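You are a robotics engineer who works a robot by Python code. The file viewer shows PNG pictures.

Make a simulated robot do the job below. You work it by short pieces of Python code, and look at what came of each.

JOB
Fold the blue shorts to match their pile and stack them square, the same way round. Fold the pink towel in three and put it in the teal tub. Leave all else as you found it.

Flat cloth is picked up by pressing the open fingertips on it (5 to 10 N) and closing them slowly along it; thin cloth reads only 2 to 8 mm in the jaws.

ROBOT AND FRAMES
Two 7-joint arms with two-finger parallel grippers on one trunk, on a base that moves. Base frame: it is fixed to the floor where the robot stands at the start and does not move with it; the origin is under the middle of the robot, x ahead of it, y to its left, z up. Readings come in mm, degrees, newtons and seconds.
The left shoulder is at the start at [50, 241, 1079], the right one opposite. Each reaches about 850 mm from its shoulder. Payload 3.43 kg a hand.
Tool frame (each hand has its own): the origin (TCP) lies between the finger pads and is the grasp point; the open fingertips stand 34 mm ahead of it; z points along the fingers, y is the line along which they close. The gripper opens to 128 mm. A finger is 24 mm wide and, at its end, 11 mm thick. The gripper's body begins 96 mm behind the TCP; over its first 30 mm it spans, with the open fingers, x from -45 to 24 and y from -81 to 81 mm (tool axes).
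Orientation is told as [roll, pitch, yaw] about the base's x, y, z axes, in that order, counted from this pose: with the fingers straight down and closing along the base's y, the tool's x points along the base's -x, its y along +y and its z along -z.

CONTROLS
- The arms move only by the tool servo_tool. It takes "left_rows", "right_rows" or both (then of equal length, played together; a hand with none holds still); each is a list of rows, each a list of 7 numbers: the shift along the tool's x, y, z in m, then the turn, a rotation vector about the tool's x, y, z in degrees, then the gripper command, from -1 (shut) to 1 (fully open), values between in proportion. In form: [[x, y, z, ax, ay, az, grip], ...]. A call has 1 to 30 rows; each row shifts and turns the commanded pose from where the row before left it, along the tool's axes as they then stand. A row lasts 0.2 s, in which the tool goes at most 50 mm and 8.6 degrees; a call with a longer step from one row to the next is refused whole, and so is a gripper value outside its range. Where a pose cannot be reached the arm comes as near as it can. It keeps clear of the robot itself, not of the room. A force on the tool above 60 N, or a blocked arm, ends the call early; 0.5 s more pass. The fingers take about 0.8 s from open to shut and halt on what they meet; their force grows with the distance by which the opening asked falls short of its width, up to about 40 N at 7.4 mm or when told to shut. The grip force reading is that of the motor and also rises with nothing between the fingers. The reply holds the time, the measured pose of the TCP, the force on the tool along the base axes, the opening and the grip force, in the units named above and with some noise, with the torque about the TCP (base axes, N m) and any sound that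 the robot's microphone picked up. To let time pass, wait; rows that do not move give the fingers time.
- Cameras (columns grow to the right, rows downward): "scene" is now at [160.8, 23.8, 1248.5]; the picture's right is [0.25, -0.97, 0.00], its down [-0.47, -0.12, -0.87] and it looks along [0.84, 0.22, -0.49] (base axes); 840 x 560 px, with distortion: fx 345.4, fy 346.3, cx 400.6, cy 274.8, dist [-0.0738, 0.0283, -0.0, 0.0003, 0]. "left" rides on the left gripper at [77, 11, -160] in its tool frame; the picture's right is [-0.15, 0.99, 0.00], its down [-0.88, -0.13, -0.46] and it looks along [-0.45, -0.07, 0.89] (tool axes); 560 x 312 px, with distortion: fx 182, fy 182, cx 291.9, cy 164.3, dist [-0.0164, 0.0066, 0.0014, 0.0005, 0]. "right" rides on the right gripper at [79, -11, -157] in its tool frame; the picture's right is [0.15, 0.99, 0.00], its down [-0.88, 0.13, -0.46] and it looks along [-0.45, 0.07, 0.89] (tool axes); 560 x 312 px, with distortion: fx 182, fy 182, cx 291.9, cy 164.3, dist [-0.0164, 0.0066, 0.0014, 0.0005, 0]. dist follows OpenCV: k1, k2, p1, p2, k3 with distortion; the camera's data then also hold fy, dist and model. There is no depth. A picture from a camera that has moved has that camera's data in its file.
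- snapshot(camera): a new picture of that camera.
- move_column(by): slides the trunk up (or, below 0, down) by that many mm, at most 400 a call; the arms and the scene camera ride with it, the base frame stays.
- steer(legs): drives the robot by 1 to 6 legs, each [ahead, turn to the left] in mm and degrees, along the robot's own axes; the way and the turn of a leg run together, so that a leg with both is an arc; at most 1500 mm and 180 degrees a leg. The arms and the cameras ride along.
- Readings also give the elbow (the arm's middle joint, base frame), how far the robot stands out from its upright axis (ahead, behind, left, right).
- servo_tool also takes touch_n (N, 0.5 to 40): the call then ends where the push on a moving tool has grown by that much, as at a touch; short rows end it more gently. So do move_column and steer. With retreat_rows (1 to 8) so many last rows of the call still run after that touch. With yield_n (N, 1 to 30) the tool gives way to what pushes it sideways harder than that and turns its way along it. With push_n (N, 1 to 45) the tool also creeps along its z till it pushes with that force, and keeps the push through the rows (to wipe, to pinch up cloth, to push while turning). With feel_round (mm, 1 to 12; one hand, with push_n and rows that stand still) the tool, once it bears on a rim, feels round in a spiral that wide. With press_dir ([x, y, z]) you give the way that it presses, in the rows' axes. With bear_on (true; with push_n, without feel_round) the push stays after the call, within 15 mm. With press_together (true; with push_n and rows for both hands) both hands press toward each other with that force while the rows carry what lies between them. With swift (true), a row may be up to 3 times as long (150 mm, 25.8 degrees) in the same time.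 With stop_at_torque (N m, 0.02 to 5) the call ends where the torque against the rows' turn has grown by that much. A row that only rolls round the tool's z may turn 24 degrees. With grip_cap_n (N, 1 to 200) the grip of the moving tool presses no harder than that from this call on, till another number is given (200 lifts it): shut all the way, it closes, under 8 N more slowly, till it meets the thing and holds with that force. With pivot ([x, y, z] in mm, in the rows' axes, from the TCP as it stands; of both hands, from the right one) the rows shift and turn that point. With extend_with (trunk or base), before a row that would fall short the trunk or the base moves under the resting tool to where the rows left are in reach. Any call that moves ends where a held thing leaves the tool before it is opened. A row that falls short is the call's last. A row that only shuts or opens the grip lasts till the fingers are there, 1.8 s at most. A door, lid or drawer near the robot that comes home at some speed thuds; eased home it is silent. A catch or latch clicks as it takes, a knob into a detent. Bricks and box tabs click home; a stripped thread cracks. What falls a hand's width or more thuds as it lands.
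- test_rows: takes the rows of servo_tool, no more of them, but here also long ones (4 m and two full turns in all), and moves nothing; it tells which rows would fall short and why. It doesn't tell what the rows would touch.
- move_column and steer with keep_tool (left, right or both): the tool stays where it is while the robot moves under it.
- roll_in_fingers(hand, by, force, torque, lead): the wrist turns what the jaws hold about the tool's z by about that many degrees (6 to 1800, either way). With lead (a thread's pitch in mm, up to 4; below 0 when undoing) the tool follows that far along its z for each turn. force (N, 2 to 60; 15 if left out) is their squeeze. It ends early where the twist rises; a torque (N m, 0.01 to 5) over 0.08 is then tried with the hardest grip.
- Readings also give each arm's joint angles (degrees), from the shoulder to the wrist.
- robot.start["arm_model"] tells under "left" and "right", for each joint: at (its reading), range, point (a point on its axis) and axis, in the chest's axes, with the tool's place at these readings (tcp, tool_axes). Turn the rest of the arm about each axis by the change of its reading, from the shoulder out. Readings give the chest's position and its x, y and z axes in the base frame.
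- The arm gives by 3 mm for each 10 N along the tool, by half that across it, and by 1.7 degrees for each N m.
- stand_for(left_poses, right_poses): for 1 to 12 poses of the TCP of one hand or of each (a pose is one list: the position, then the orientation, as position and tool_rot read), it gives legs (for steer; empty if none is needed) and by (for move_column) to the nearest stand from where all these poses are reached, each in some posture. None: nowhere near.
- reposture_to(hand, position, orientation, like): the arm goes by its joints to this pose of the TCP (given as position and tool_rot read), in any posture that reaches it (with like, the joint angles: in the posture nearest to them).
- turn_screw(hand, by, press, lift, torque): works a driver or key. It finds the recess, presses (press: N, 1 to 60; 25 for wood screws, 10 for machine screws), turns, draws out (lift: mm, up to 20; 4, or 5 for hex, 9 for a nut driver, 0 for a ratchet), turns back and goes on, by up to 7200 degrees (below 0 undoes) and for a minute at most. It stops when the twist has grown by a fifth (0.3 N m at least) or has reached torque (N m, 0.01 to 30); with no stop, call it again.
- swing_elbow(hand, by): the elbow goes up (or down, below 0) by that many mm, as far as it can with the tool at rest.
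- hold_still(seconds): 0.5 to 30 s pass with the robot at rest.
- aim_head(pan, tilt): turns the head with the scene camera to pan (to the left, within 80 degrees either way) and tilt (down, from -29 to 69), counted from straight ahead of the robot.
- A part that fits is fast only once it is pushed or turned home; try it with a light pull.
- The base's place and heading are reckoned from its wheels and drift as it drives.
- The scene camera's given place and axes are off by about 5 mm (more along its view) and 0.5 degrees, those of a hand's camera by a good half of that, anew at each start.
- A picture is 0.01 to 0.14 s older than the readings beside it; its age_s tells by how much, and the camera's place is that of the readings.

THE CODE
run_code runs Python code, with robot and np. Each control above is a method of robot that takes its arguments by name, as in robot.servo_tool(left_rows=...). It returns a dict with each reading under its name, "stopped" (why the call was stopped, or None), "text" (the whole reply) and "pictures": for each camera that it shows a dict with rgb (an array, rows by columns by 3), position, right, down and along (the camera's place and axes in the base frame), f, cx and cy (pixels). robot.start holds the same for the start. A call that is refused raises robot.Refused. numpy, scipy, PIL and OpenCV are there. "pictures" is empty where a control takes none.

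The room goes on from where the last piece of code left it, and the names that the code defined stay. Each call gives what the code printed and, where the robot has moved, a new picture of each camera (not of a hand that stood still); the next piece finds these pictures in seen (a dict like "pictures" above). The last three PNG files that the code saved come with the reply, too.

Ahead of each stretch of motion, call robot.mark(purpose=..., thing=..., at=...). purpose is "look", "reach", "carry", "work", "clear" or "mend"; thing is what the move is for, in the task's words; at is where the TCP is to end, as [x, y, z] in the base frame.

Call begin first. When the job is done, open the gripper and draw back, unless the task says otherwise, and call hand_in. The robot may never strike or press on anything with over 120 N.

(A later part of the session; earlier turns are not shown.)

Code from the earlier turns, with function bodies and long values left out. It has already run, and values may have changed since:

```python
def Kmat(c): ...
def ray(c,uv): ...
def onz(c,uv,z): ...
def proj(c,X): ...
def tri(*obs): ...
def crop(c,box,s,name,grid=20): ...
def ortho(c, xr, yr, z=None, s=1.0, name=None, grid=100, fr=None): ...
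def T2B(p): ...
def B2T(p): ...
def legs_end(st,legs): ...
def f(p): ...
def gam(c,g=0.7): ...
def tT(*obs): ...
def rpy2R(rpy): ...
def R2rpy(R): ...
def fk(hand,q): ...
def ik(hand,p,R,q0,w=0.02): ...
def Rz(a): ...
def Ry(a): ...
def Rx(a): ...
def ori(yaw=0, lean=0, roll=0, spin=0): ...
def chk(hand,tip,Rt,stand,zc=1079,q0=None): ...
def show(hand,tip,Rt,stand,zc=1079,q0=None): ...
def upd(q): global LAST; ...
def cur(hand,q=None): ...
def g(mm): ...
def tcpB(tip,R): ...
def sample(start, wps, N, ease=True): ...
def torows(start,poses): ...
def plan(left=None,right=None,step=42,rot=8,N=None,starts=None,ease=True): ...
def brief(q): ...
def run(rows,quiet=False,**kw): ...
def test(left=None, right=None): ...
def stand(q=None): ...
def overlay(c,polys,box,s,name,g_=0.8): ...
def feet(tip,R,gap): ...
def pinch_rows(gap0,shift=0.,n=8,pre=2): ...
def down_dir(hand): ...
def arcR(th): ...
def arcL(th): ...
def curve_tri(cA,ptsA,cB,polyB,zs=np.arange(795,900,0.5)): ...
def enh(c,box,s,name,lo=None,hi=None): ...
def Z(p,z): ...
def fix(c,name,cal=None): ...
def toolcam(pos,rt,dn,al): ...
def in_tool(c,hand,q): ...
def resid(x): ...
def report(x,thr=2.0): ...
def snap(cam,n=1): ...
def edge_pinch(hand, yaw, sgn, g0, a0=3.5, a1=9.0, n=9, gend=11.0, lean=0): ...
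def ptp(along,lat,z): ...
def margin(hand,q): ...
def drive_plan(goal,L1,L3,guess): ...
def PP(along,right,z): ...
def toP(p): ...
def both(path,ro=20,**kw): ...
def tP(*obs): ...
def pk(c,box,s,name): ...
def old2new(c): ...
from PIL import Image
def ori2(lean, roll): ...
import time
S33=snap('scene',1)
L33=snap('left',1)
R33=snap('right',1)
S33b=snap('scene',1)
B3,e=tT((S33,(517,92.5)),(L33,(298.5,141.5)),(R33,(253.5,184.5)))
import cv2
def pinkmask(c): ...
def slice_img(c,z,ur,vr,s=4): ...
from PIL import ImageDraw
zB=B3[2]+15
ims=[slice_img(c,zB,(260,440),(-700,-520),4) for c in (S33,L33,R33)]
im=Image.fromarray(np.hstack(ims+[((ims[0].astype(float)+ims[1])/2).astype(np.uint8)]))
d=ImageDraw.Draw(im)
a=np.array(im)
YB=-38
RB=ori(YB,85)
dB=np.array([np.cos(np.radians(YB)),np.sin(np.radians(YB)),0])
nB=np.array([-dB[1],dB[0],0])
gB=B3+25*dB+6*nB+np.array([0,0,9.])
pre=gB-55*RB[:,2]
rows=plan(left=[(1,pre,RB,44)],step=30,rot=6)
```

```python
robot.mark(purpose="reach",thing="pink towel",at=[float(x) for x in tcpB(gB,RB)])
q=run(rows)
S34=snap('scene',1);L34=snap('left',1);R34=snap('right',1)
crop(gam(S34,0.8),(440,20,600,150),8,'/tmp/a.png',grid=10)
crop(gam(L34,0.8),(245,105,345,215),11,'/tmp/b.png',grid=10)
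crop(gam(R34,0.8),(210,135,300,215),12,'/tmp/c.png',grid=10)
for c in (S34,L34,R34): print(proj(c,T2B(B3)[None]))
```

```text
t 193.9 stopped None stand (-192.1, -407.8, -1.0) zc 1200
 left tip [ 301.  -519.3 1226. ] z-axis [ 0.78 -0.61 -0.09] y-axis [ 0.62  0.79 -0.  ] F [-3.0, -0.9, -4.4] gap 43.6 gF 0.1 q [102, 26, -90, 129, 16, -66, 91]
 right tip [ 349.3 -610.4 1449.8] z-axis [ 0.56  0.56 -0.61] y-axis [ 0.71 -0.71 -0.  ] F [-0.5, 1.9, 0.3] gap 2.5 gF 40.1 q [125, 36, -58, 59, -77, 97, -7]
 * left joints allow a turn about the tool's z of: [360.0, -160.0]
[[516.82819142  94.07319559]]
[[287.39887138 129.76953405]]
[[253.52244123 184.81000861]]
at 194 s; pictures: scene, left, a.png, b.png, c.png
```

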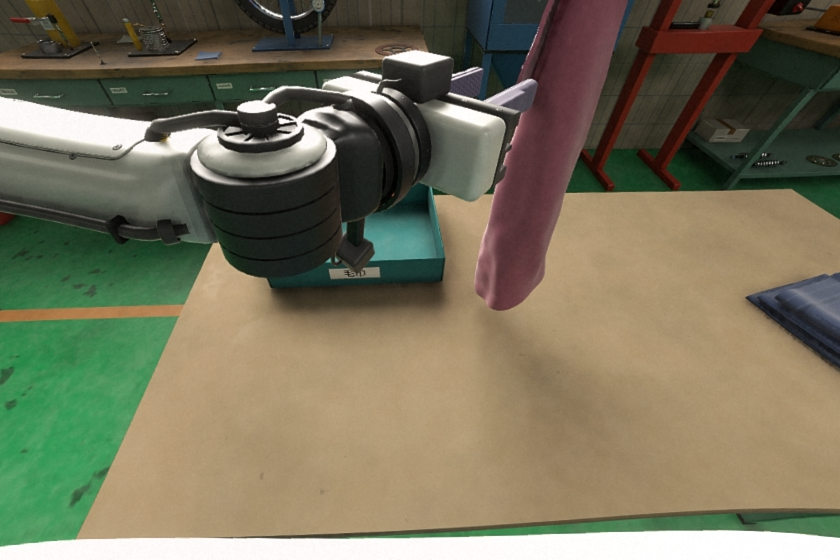

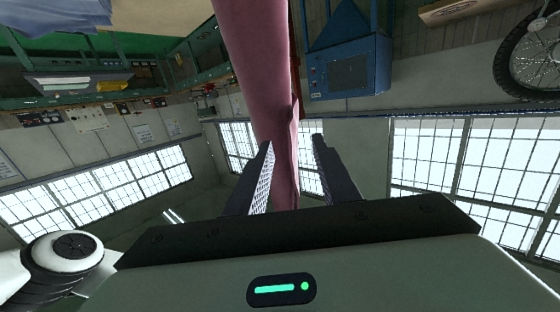

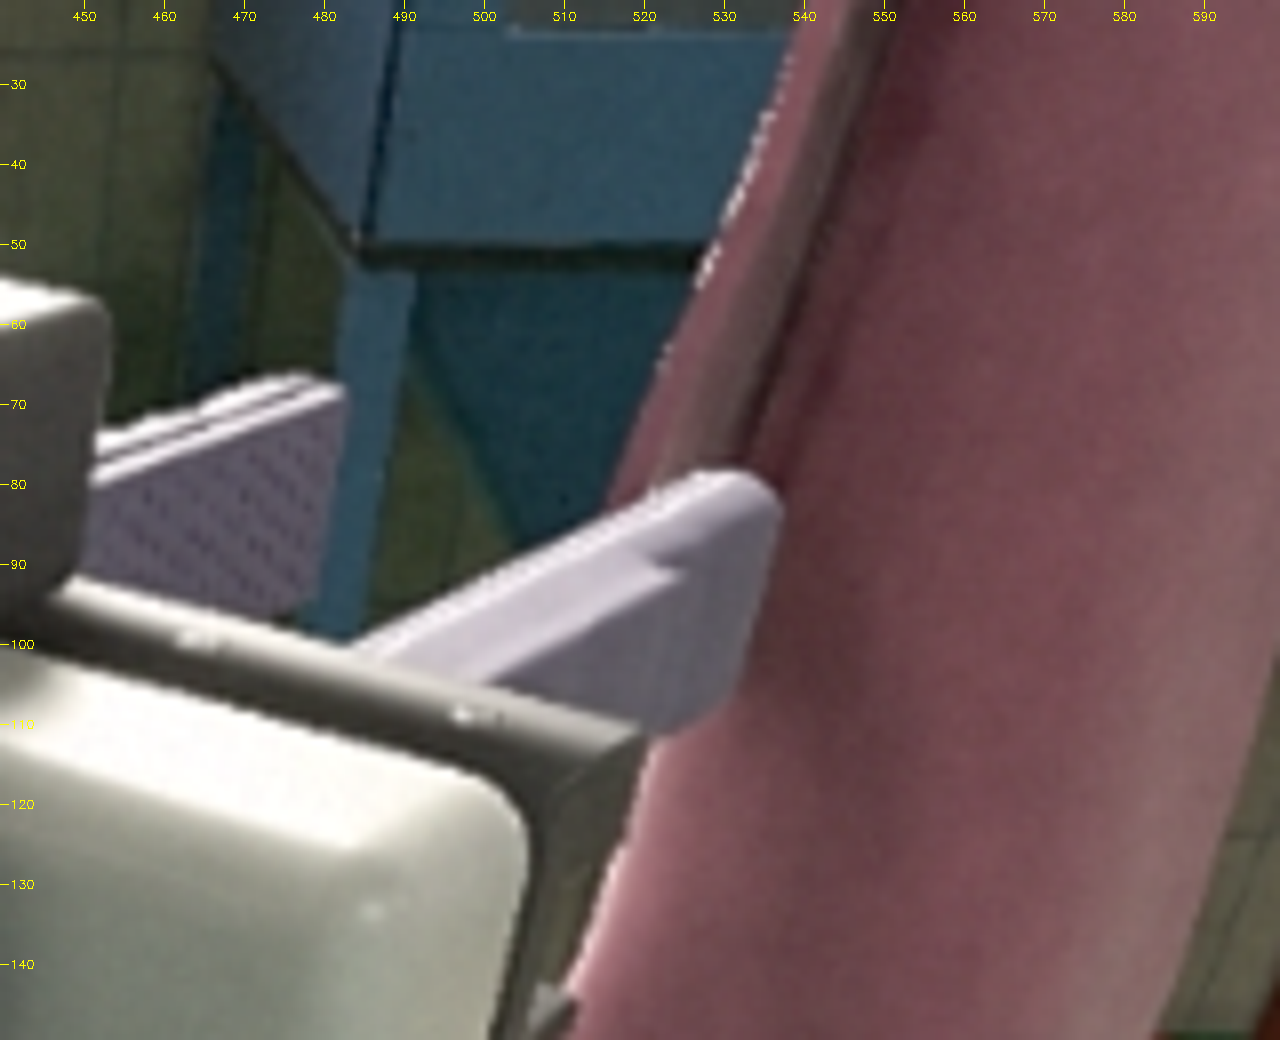

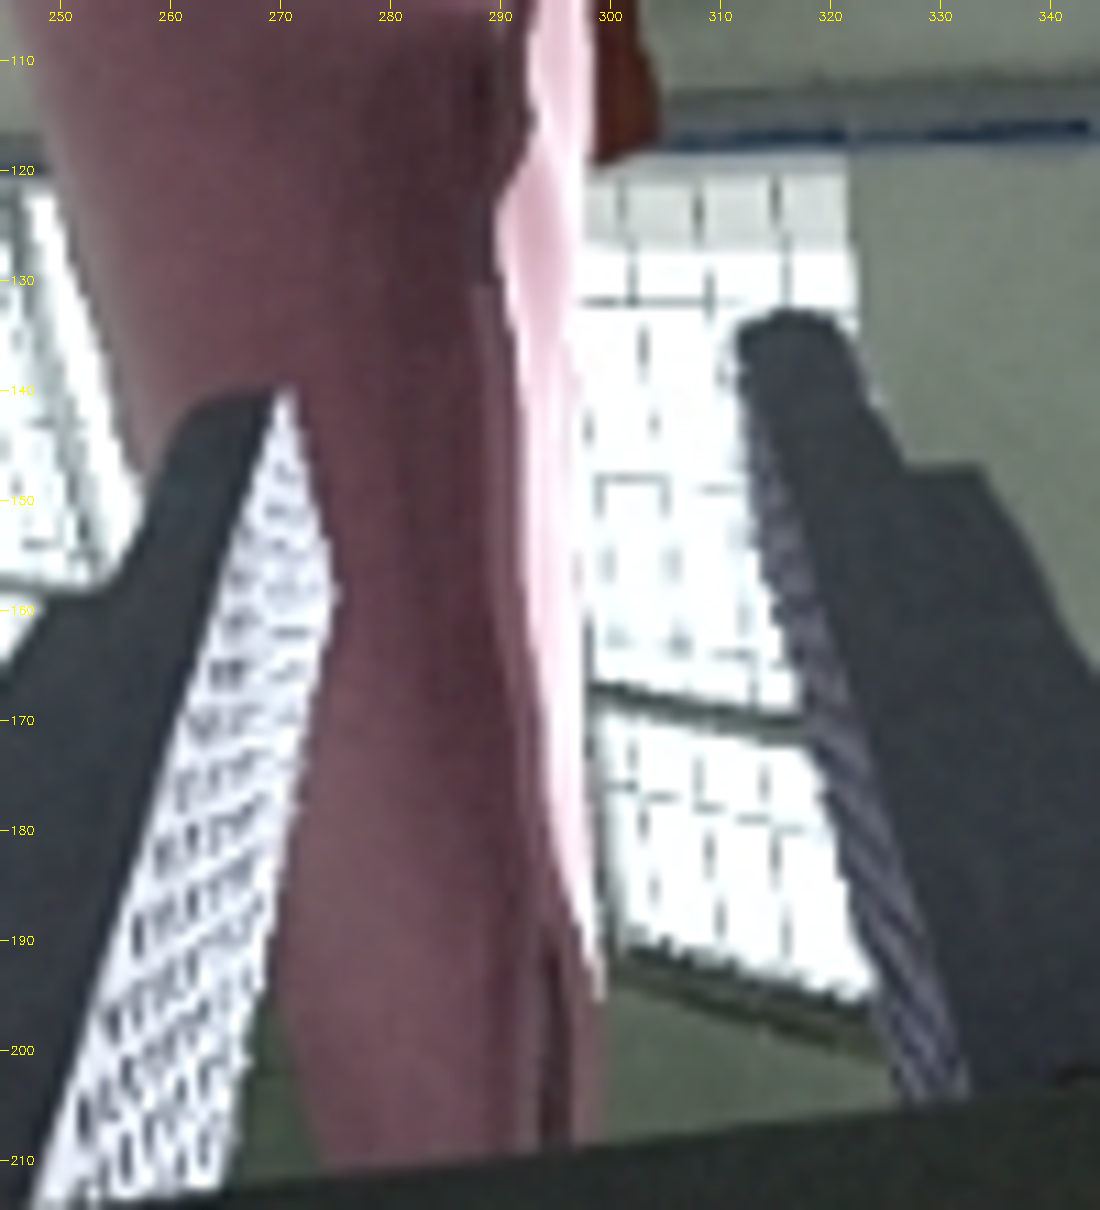

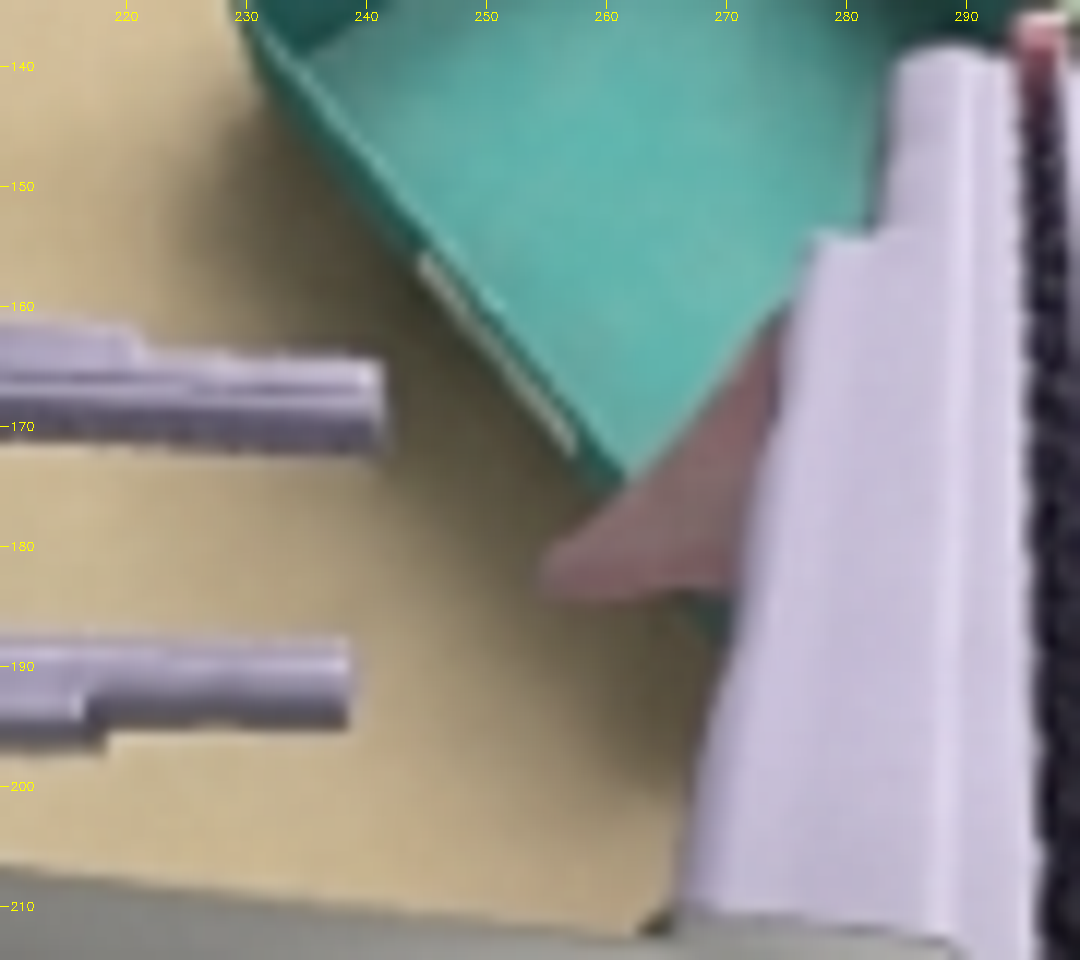

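```python
gB2=gB+3*dB+np.array([0,0,1.])
rows=plan(left=[(1,gB2,RB,40)],step=20)
z=[0]*6
rows['left_rows']+= [z+[g(26)],z+[g(12)],z+[-1],z+[-1]]
q=run(rows)
S35=snap('scene',1);L35=snap('left',1);R35=snap('right',1)
crop(gam(S35,0.8),(460,20,620,150),8,'/tmp/a.png',grid=10)
crop(gam(L35,0.8),(245,85,345,195),11,'/tmp/b.png',grid=10)
crop(gam(R35,0.8),(210,135,300,215),12,'/tmp/c.png',grid=10)
```

```text
t 201.4 stopped None stand (-192.1, -407.8, -1.0) zc 1201
 left tip [ 347.3 -554.5 1223.3] z-axis [ 0.78 -0.61 -0.09] y-axis [0.62 0.79 0.  ] F [-1.3, -0.7, -5.1] gap 3.6 gF 8.8 q [100, 20, -91, 117, 14, -60, 90]
 right tip [ 349.8 -610.8 1449.9] z-axis [ 0.56  0.56 -0.61] y-axis [ 0.71 -0.71 -0.  ] F [-1.4, 1.5, -0.4] gap 2.5 gF 39.6 q [125, 36, -58, 59, -77, 97, -7]
 * left joints allow a turn about the tool's z of: [350.0, -160.0]
at 201 s; pictures: scene, left, a.png, b.png, c.png
```

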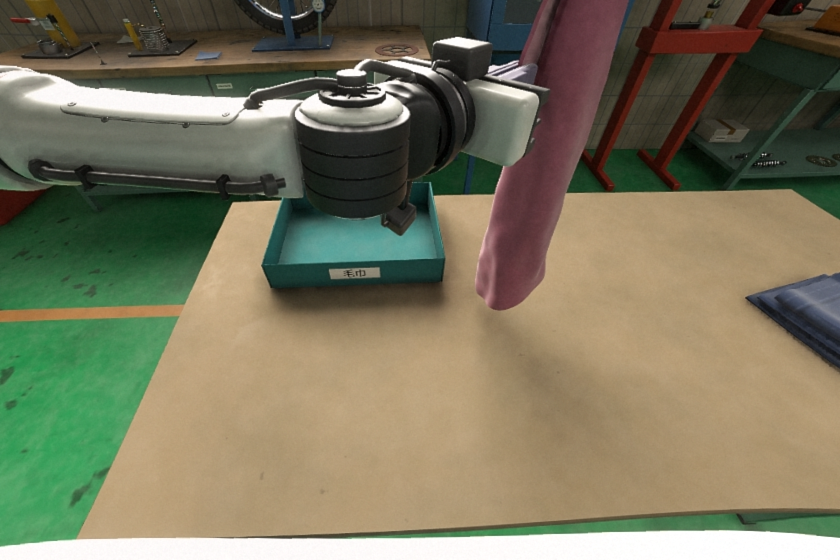

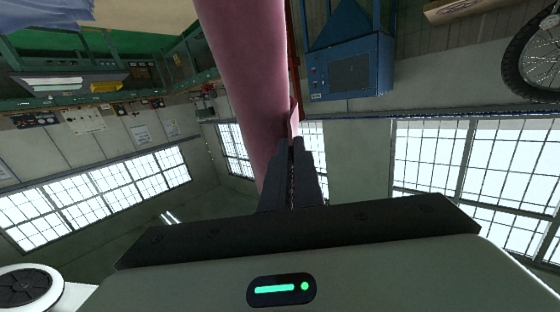

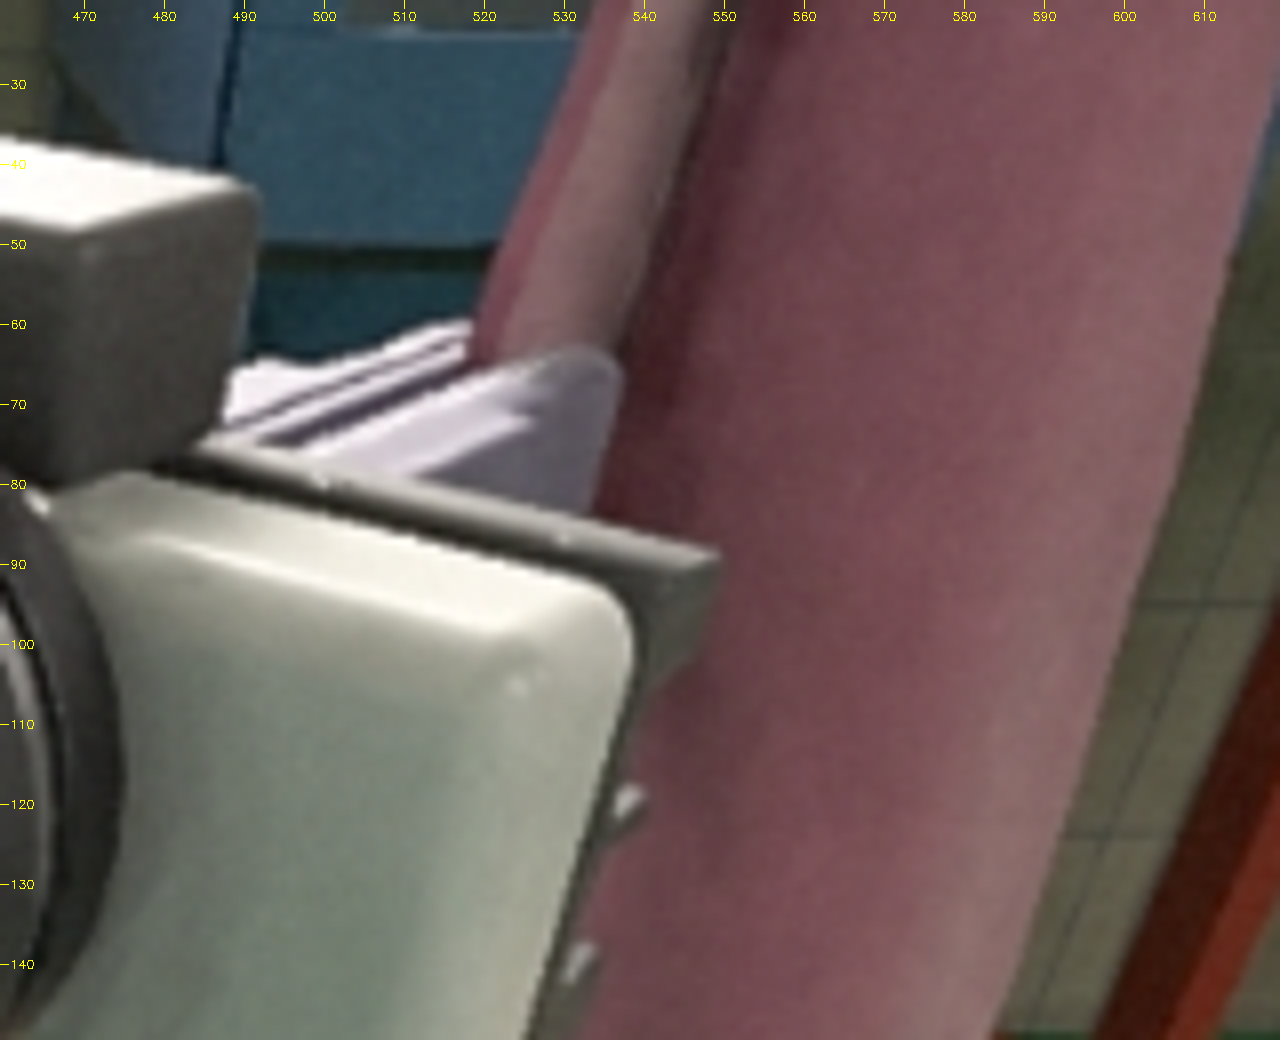

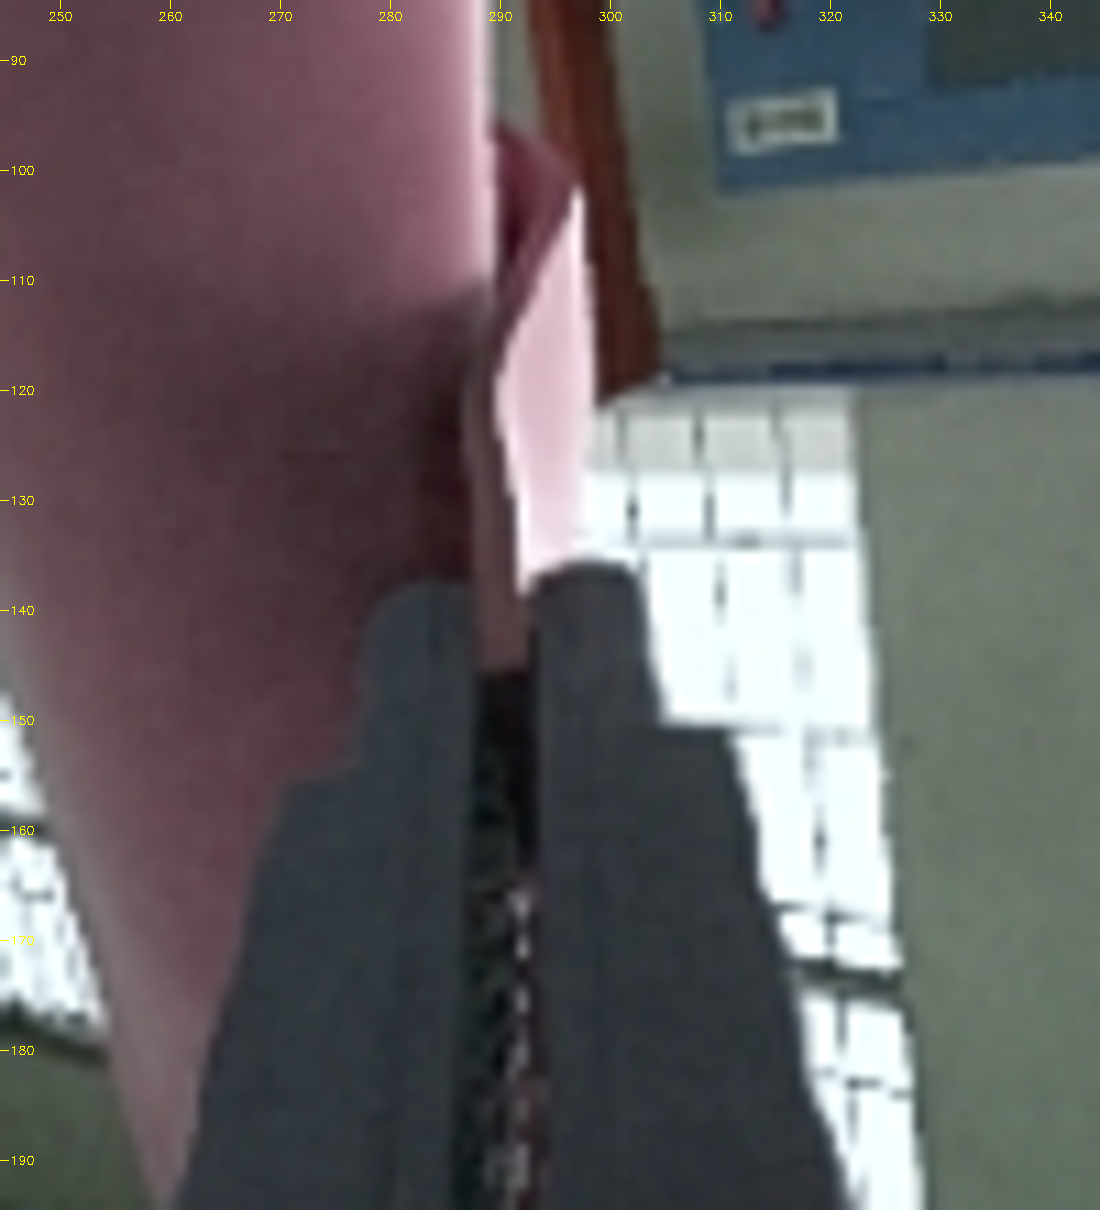

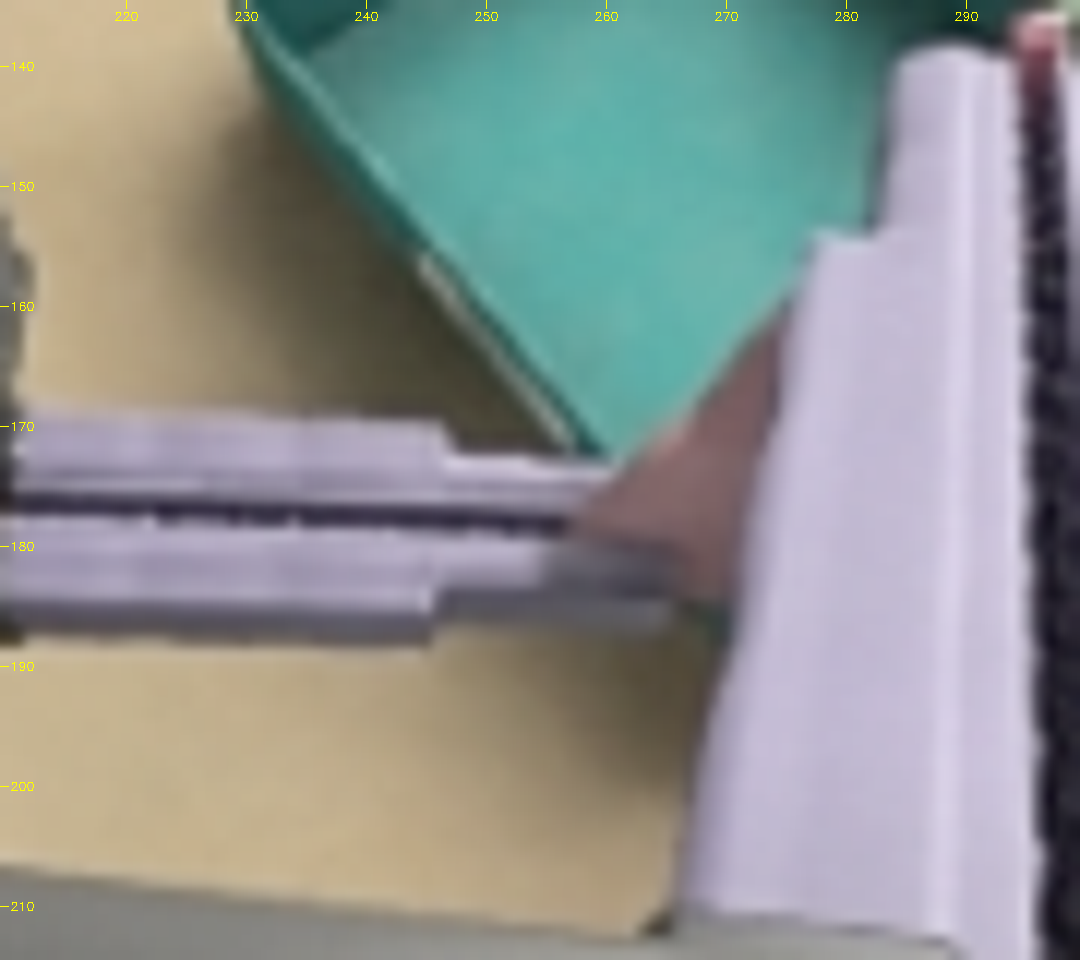

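```python
q=upd(robot.hold_still(seconds=0.5)); brief(q)
gf=[k for k in q.keys() if 'grip' in k.lower() or 'open' in k.lower()]; print({k:q[k] for k in gf})
```

```text
t 201.9 stopped None stand (-192.1, -407.8, -1.0) zc 1201
 left tip [ 347.3 -554.5 1223.3] z-axis [ 0.78 -0.61 -0.09] y-axis [0.62 0.79 0.  ] F [-1.3, -0.9, -5.0] gap 3.6 gF 8.7 q [100, 20, -91, 117, 14, -60, 90]
 right tip [ 349.8 -610.8 1449.9] z-axis [ 0.56  0.56 -0.61] y-axis [ 0.71 -0.71 -0.  ] F [-1.3, 1.5, -0.5] gap 2.5 gF 40.2 q [125, 36, -58, 59, -77, 97, -7]
{}
at 202 s; pictures: scene
```

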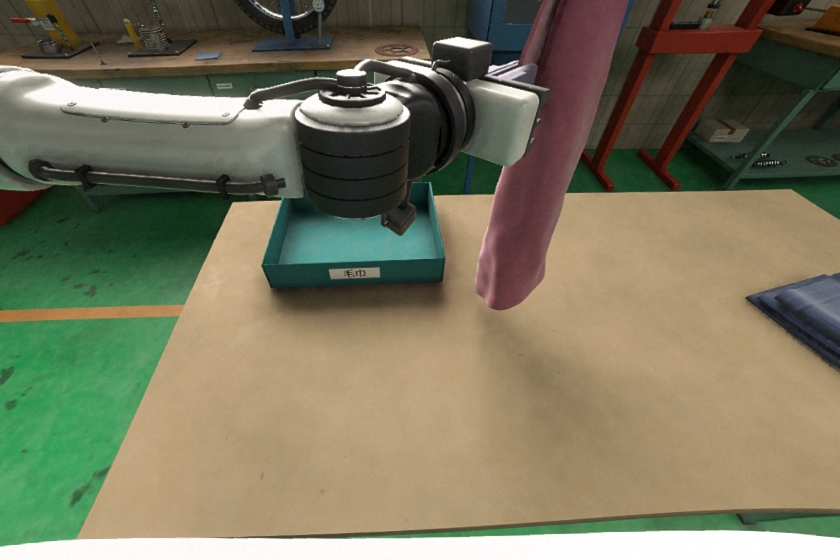

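```python
z=[0]*6
q=run({'left_rows':[z+[g(3.4)],z+[-1]]})
L35=snap('left',1)
crop(gam(L35,0.8),(245,85,345,195),8,'/tmp/b.png',grid=10)
```

```text
t 203.1 stopped None stand (-192.1, -407.8, -1.0) zc 1201
 left tip [ 347.3 -554.6 1223.2] z-axis [ 0.78 -0.61 -0.09] y-axis [0.62 0.79 0.  ] F [-1.5, -0.8, -4.9] gap 2.9 gF 40.2 q [100, 20, -91, 117, 14, -60, 90]
 right tip [ 349.8 -610.8 1449.9] z-axis [ 0.56  0.56 -0.61] y-axis [ 0.71 -0.71 -0.  ] F [-1.4, 1.7, -0.5] gap 2.5 gF 40.3 q [125, 36, -58, 59, -77, 97, -7]
 * left joints allow a turn about the tool's z of: [350.0, -160.0]
at 203 s; pictures: scene, b.png
```

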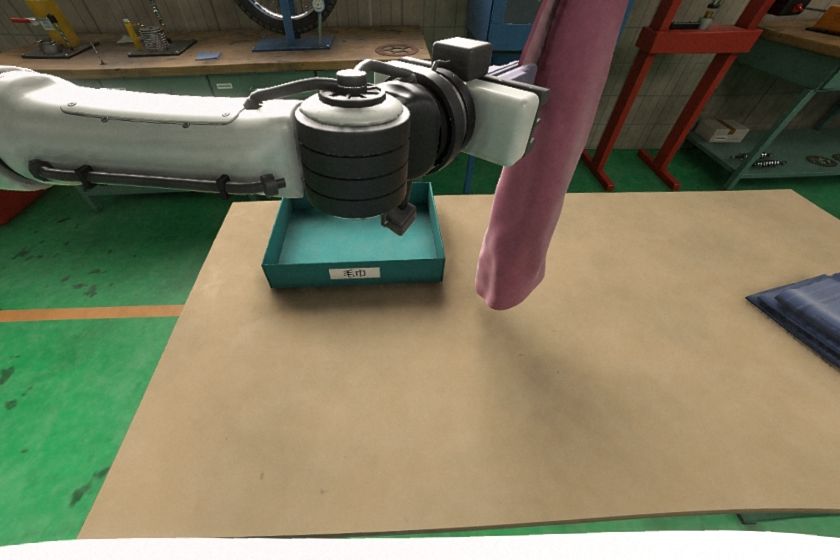

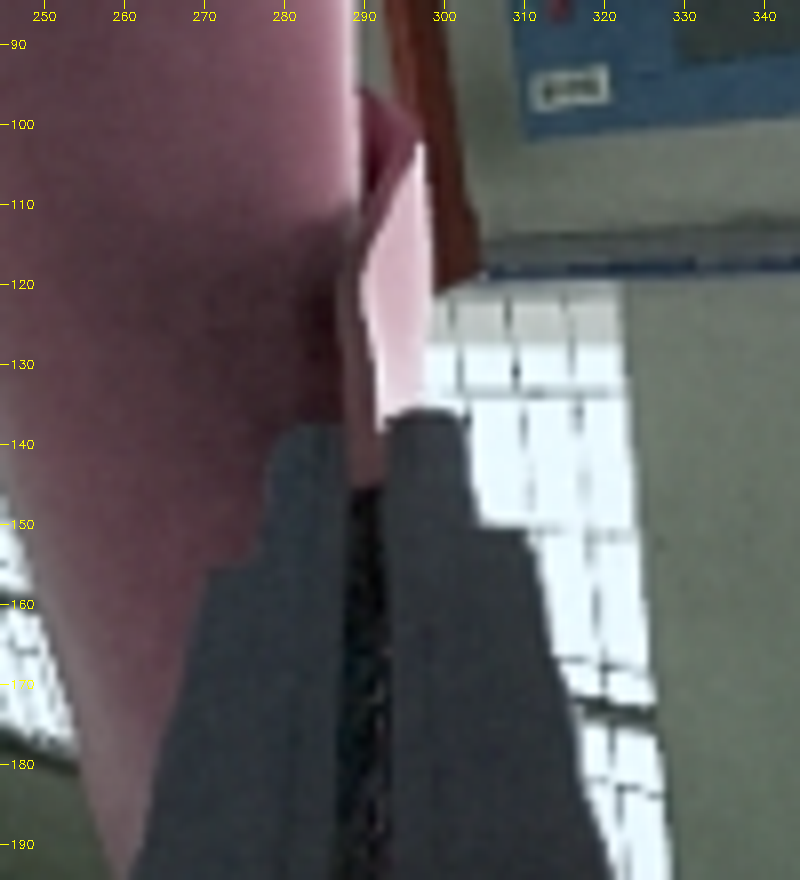

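```python
from scipy.spatial.transform import Rotation as Rot, Slerp
pl,Rl=cur('left');pr,Rr=cur('right')
for zz in (840,860,880,900): print(zz,B2T(onz(S33,(500,310),zz)).round(0))
W0=236.
prE=np.array([455,-815,1395.]);RrE=ori2(60,30);RlE=ori2(60,-28)
r0=pl-pr;r1=np.array([0,W0,0.])
def arc(s):
    a=np.arccos(r0@r1/np.linalg.norm(r0)/np.linalg.norm(r1))
    d=(np.sin((1-s)*a)*r0/np.linalg.norm(r0)+np.sin(s*a)*r1/np.linalg.norm(r1))/np.sin(a)
    return d*(np.linalg.norm(r0)*(1-s)+W0*s-10*np.sin(np.pi*s))
sl=Slerp([0,1],Rot.from_matrix([Rl,RlE]));sr=Slerp([0,1],Rot.from_matrix([Rr,RrE]))
Lw=[];Rw=[]
for s in (0.25,0.5,0.75,1):
    p=pr+(prE-pr)*s
    Rw.append((s,p,sr(s).as_matrix(),0));Lw.append((s,p+arc(s),sl(s).as_matrix(),0))
    print(s,p.round(0),(p+arc(s)).round(0),sr(s).as_matrix()[:,2].round(2),sl(s).as_matrix()[:,2].round(2),sl(s).as_matrix()[:,1].round(2))
rows=plan(left=Lw,right=Rw,step=28,rot=7)
print(len(rows['left_rows']),robot.test_rows(**rows)['text'])
```

```text
840 [ 315. -600.  840.]
860 [ 301. -592.  860.]
880 [ 286. -585.  880.]
900 [ 272. -578.  900.]
0.25 [ 376. -662. 1436.] [ 374. -538. 1246.] [ 0.62  0.52 -0.59] [ 0.76 -0.62 -0.19] [0.65 0.7  0.3 ]
0.5 [ 402. -713. 1422.] [ 401. -536. 1284.] [ 0.67  0.5  -0.55] [ 0.75 -0.6  -0.29] [0.64 0.53 0.56]
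0.75 [ 429. -764. 1409.] [ 428. -548. 1334.] [ 0.72  0.49 -0.5 ] [ 0.75 -0.55 -0.37] [0.59 0.28 0.76]
1 [ 455. -815. 1395.] [ 455. -579. 1395.] [ 0.75  0.5  -0.43] [ 0.76 -0.47 -0.44] [ 0.5  -0.    0.87]
14 every row is in reach
at 203 s; pictures: scene
```

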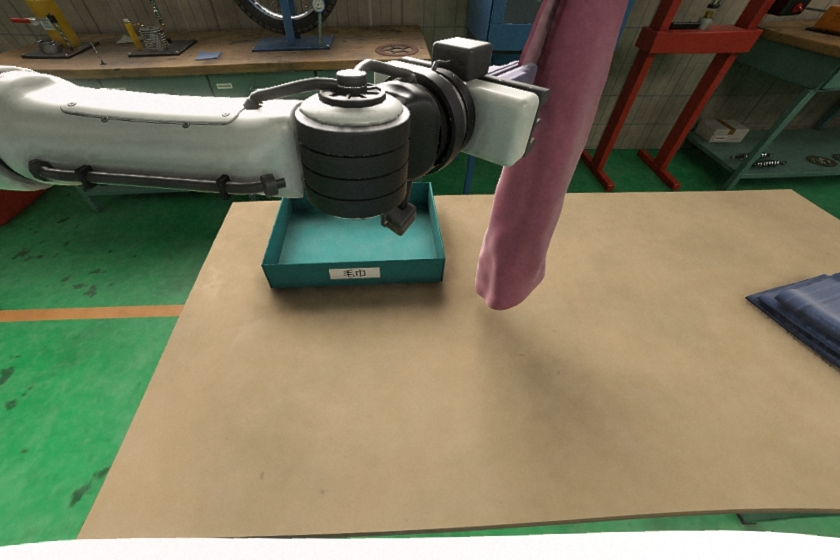

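```python
rows=plan(left=Lw,right=Rw,step=22,rot=6)
print(len(rows['left_rows']))
robot.mark(purpose="work",thing="pink towel",at=[float(x) for x in tcpB(Lw[-1][1],RlE)])
q=run(rows)
time.sleep(1.5)
S36=snap('scene',1);L36=snap('left',1);R36=snap('right',1)
crop(gam(S36,0.8),(400,0,760,360),3,'/tmp/a.png',grid=20)
for c,n in ((L36,'b'),(R36,'c')):
    Image.fromarray(np.clip(gam(c,0.8)['rgb'],0,255).astype(np.uint8)).resize((1400,780),Image.LANCZOS).save('/tmp/%s.png'%n)
```

```text
16
t 206.9 stopped None stand (-192.1, -407.7, -1.0) zc 1201
 left tip [ 455.6 -579.4 1394.7] z-axis [ 0.77 -0.46 -0.44] y-axis [0.5  0.   0.87] F [-0.4, -2.1, 1.0] gap 2.9 gF 39.9 q [133, -6, -100, 49, 101, -51, -41]
 right tip [ 455.3 -814.5 1394.3] z-axis [ 0.75  0.5  -0.44] y-axis [0.5  0.   0.87] F [0.6, 3.0, 2.2] gap 2.5 gF 40.1 q [114, 46, -54, 40, -82, 85, -107]
 * left joints allow a turn about the tool's z of: [130.0, -220.0]
 * right joints allow a turn about the tool's z of: [280.0, -60.0]
at 209 s; pictures: scene, right, left, a.png, b.png, c.png
```

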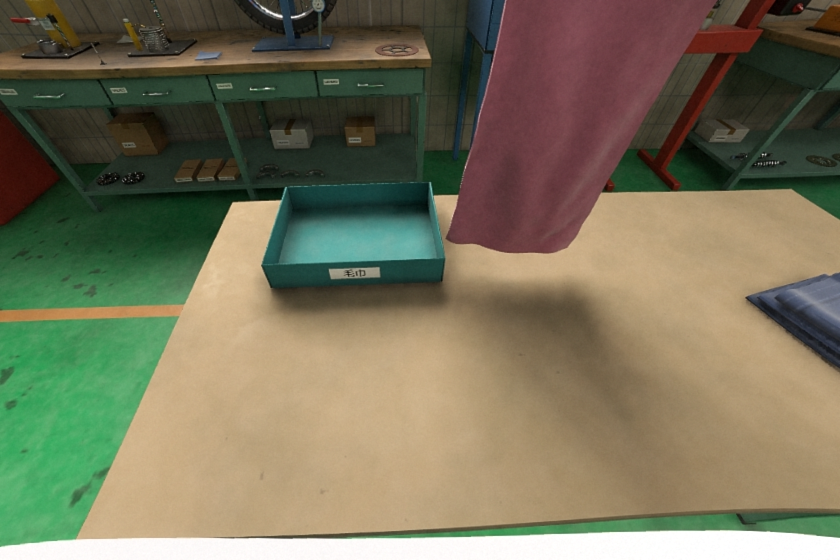

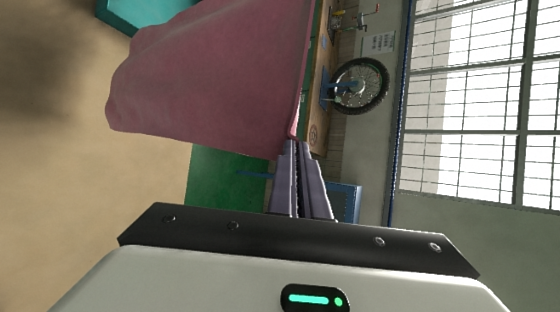

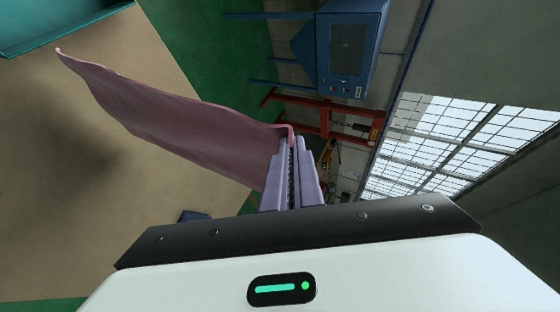

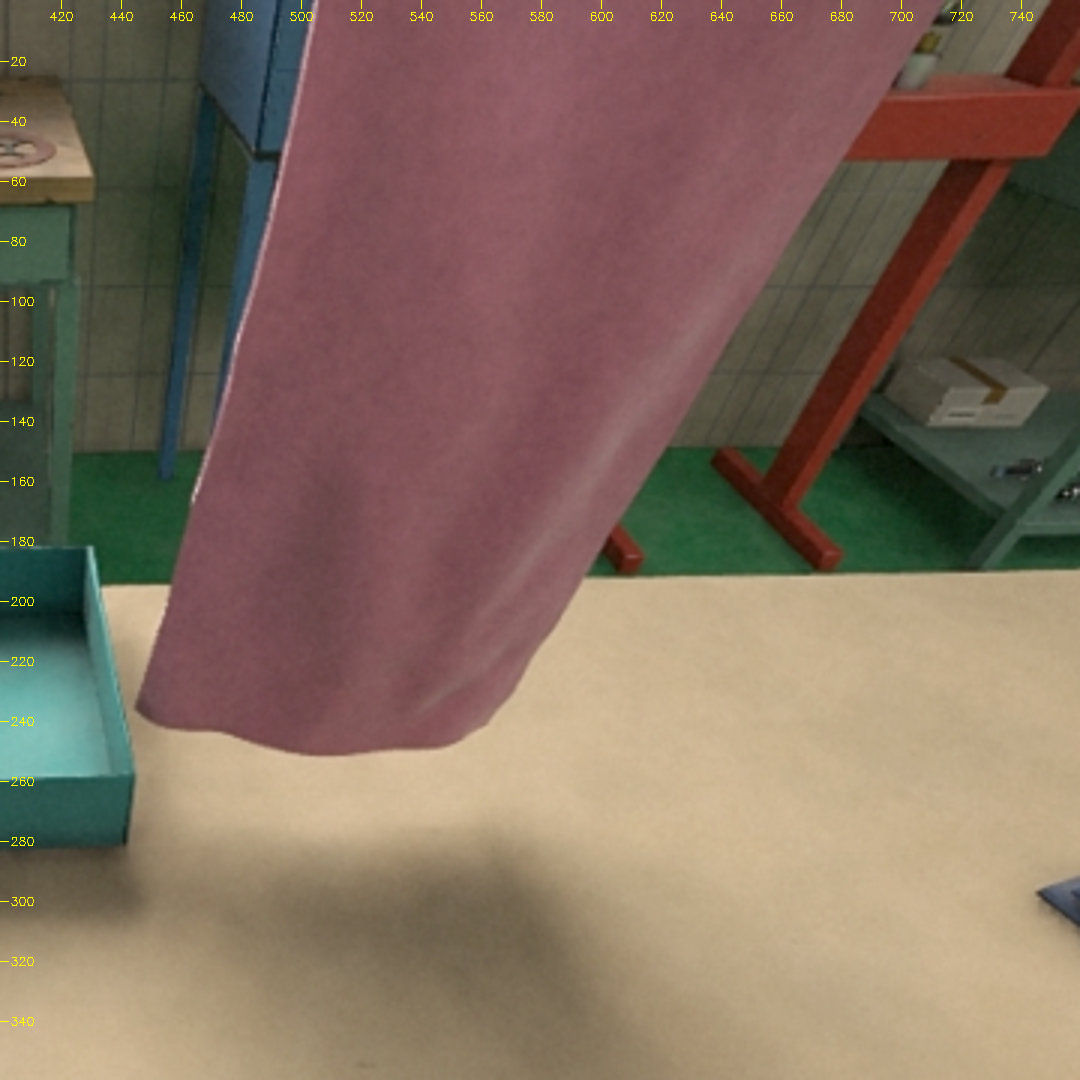

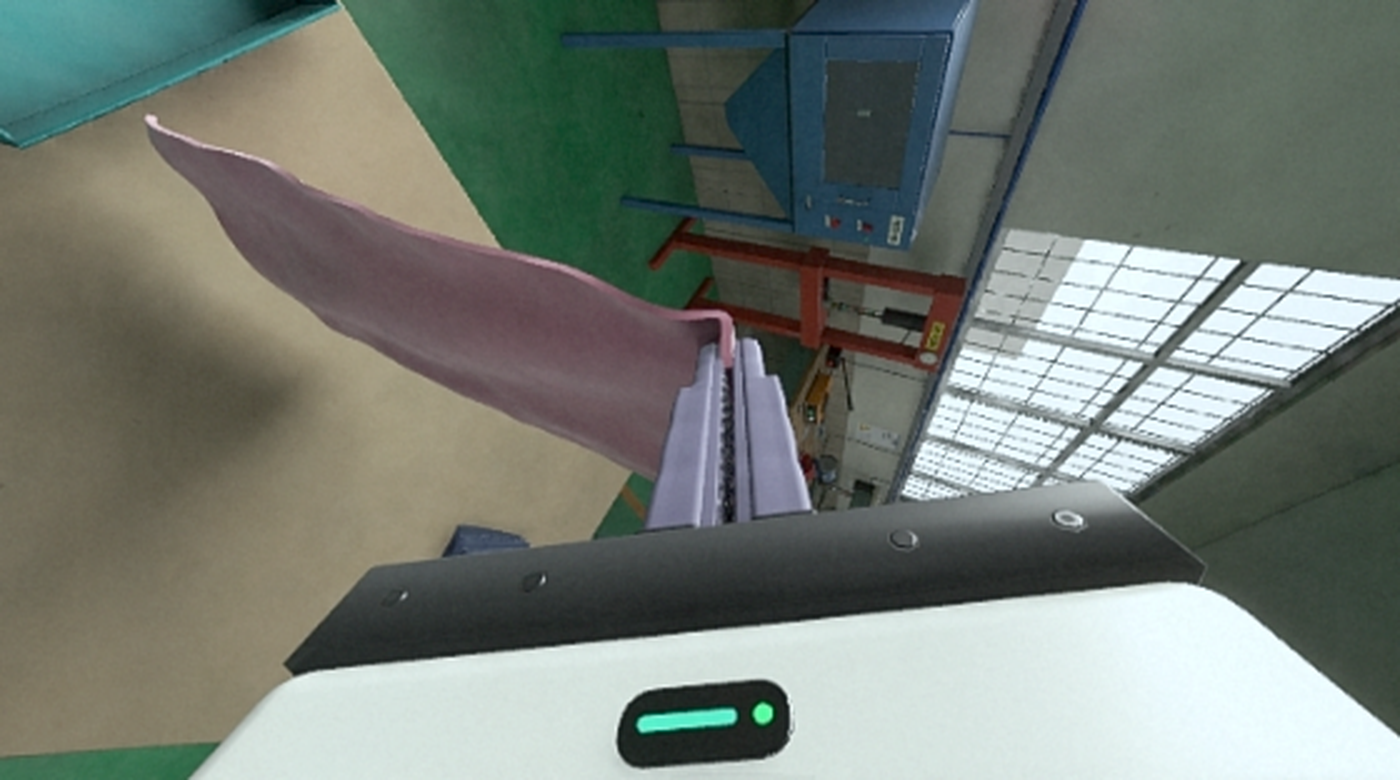

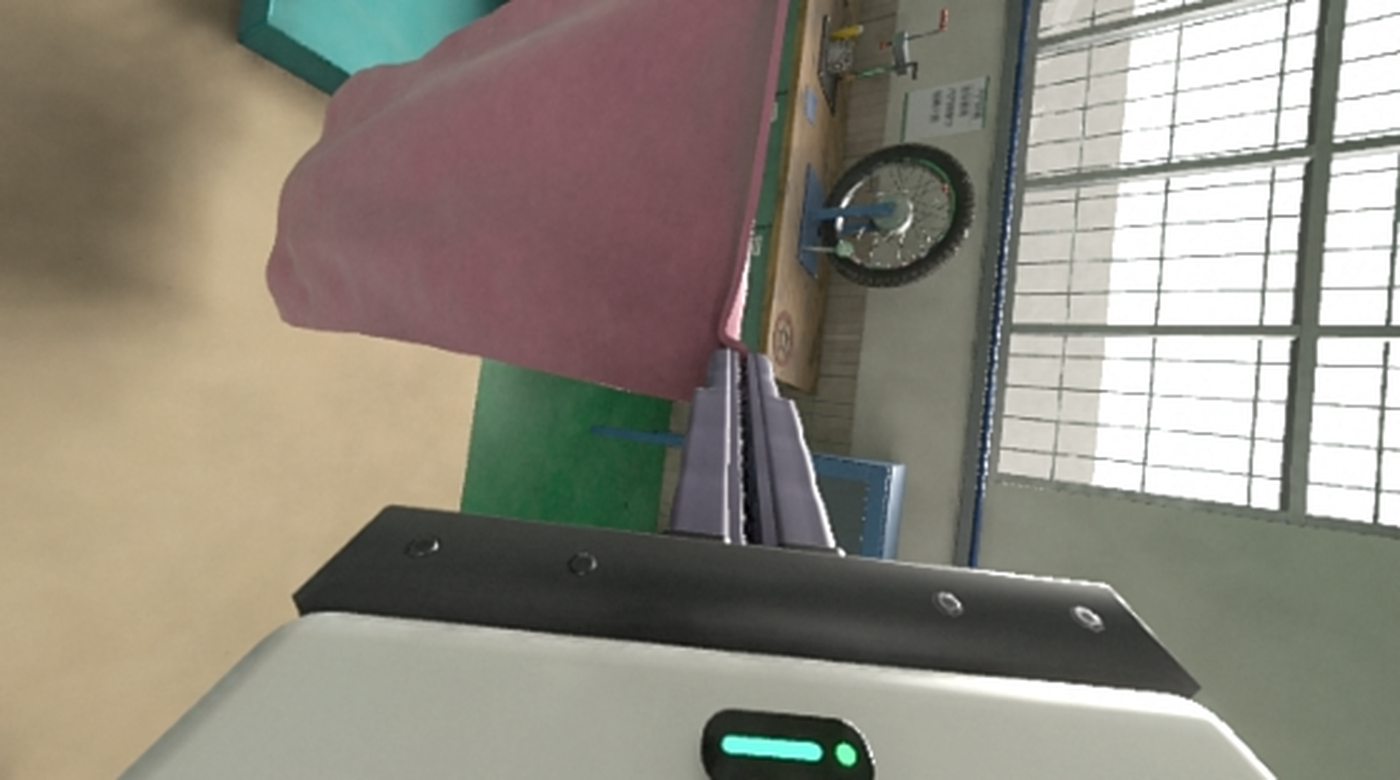

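```python
S36=snap('scene',1);L36=snap('left',1);R36=snap('right',1)
crop(gam(S36,0.8),(430,190,600,270),8,'/tmp/a.png',grid=10)
crop(gam(L36,0.8),(40,30,200,170),7,'/tmp/b.png',grid=10)
crop(gam(R36,0.8),(90,0,210,150),7,'/tmp/c.png',grid=10)
```

```text
at 212 s; pictures: a.png, b.png, c.png
```

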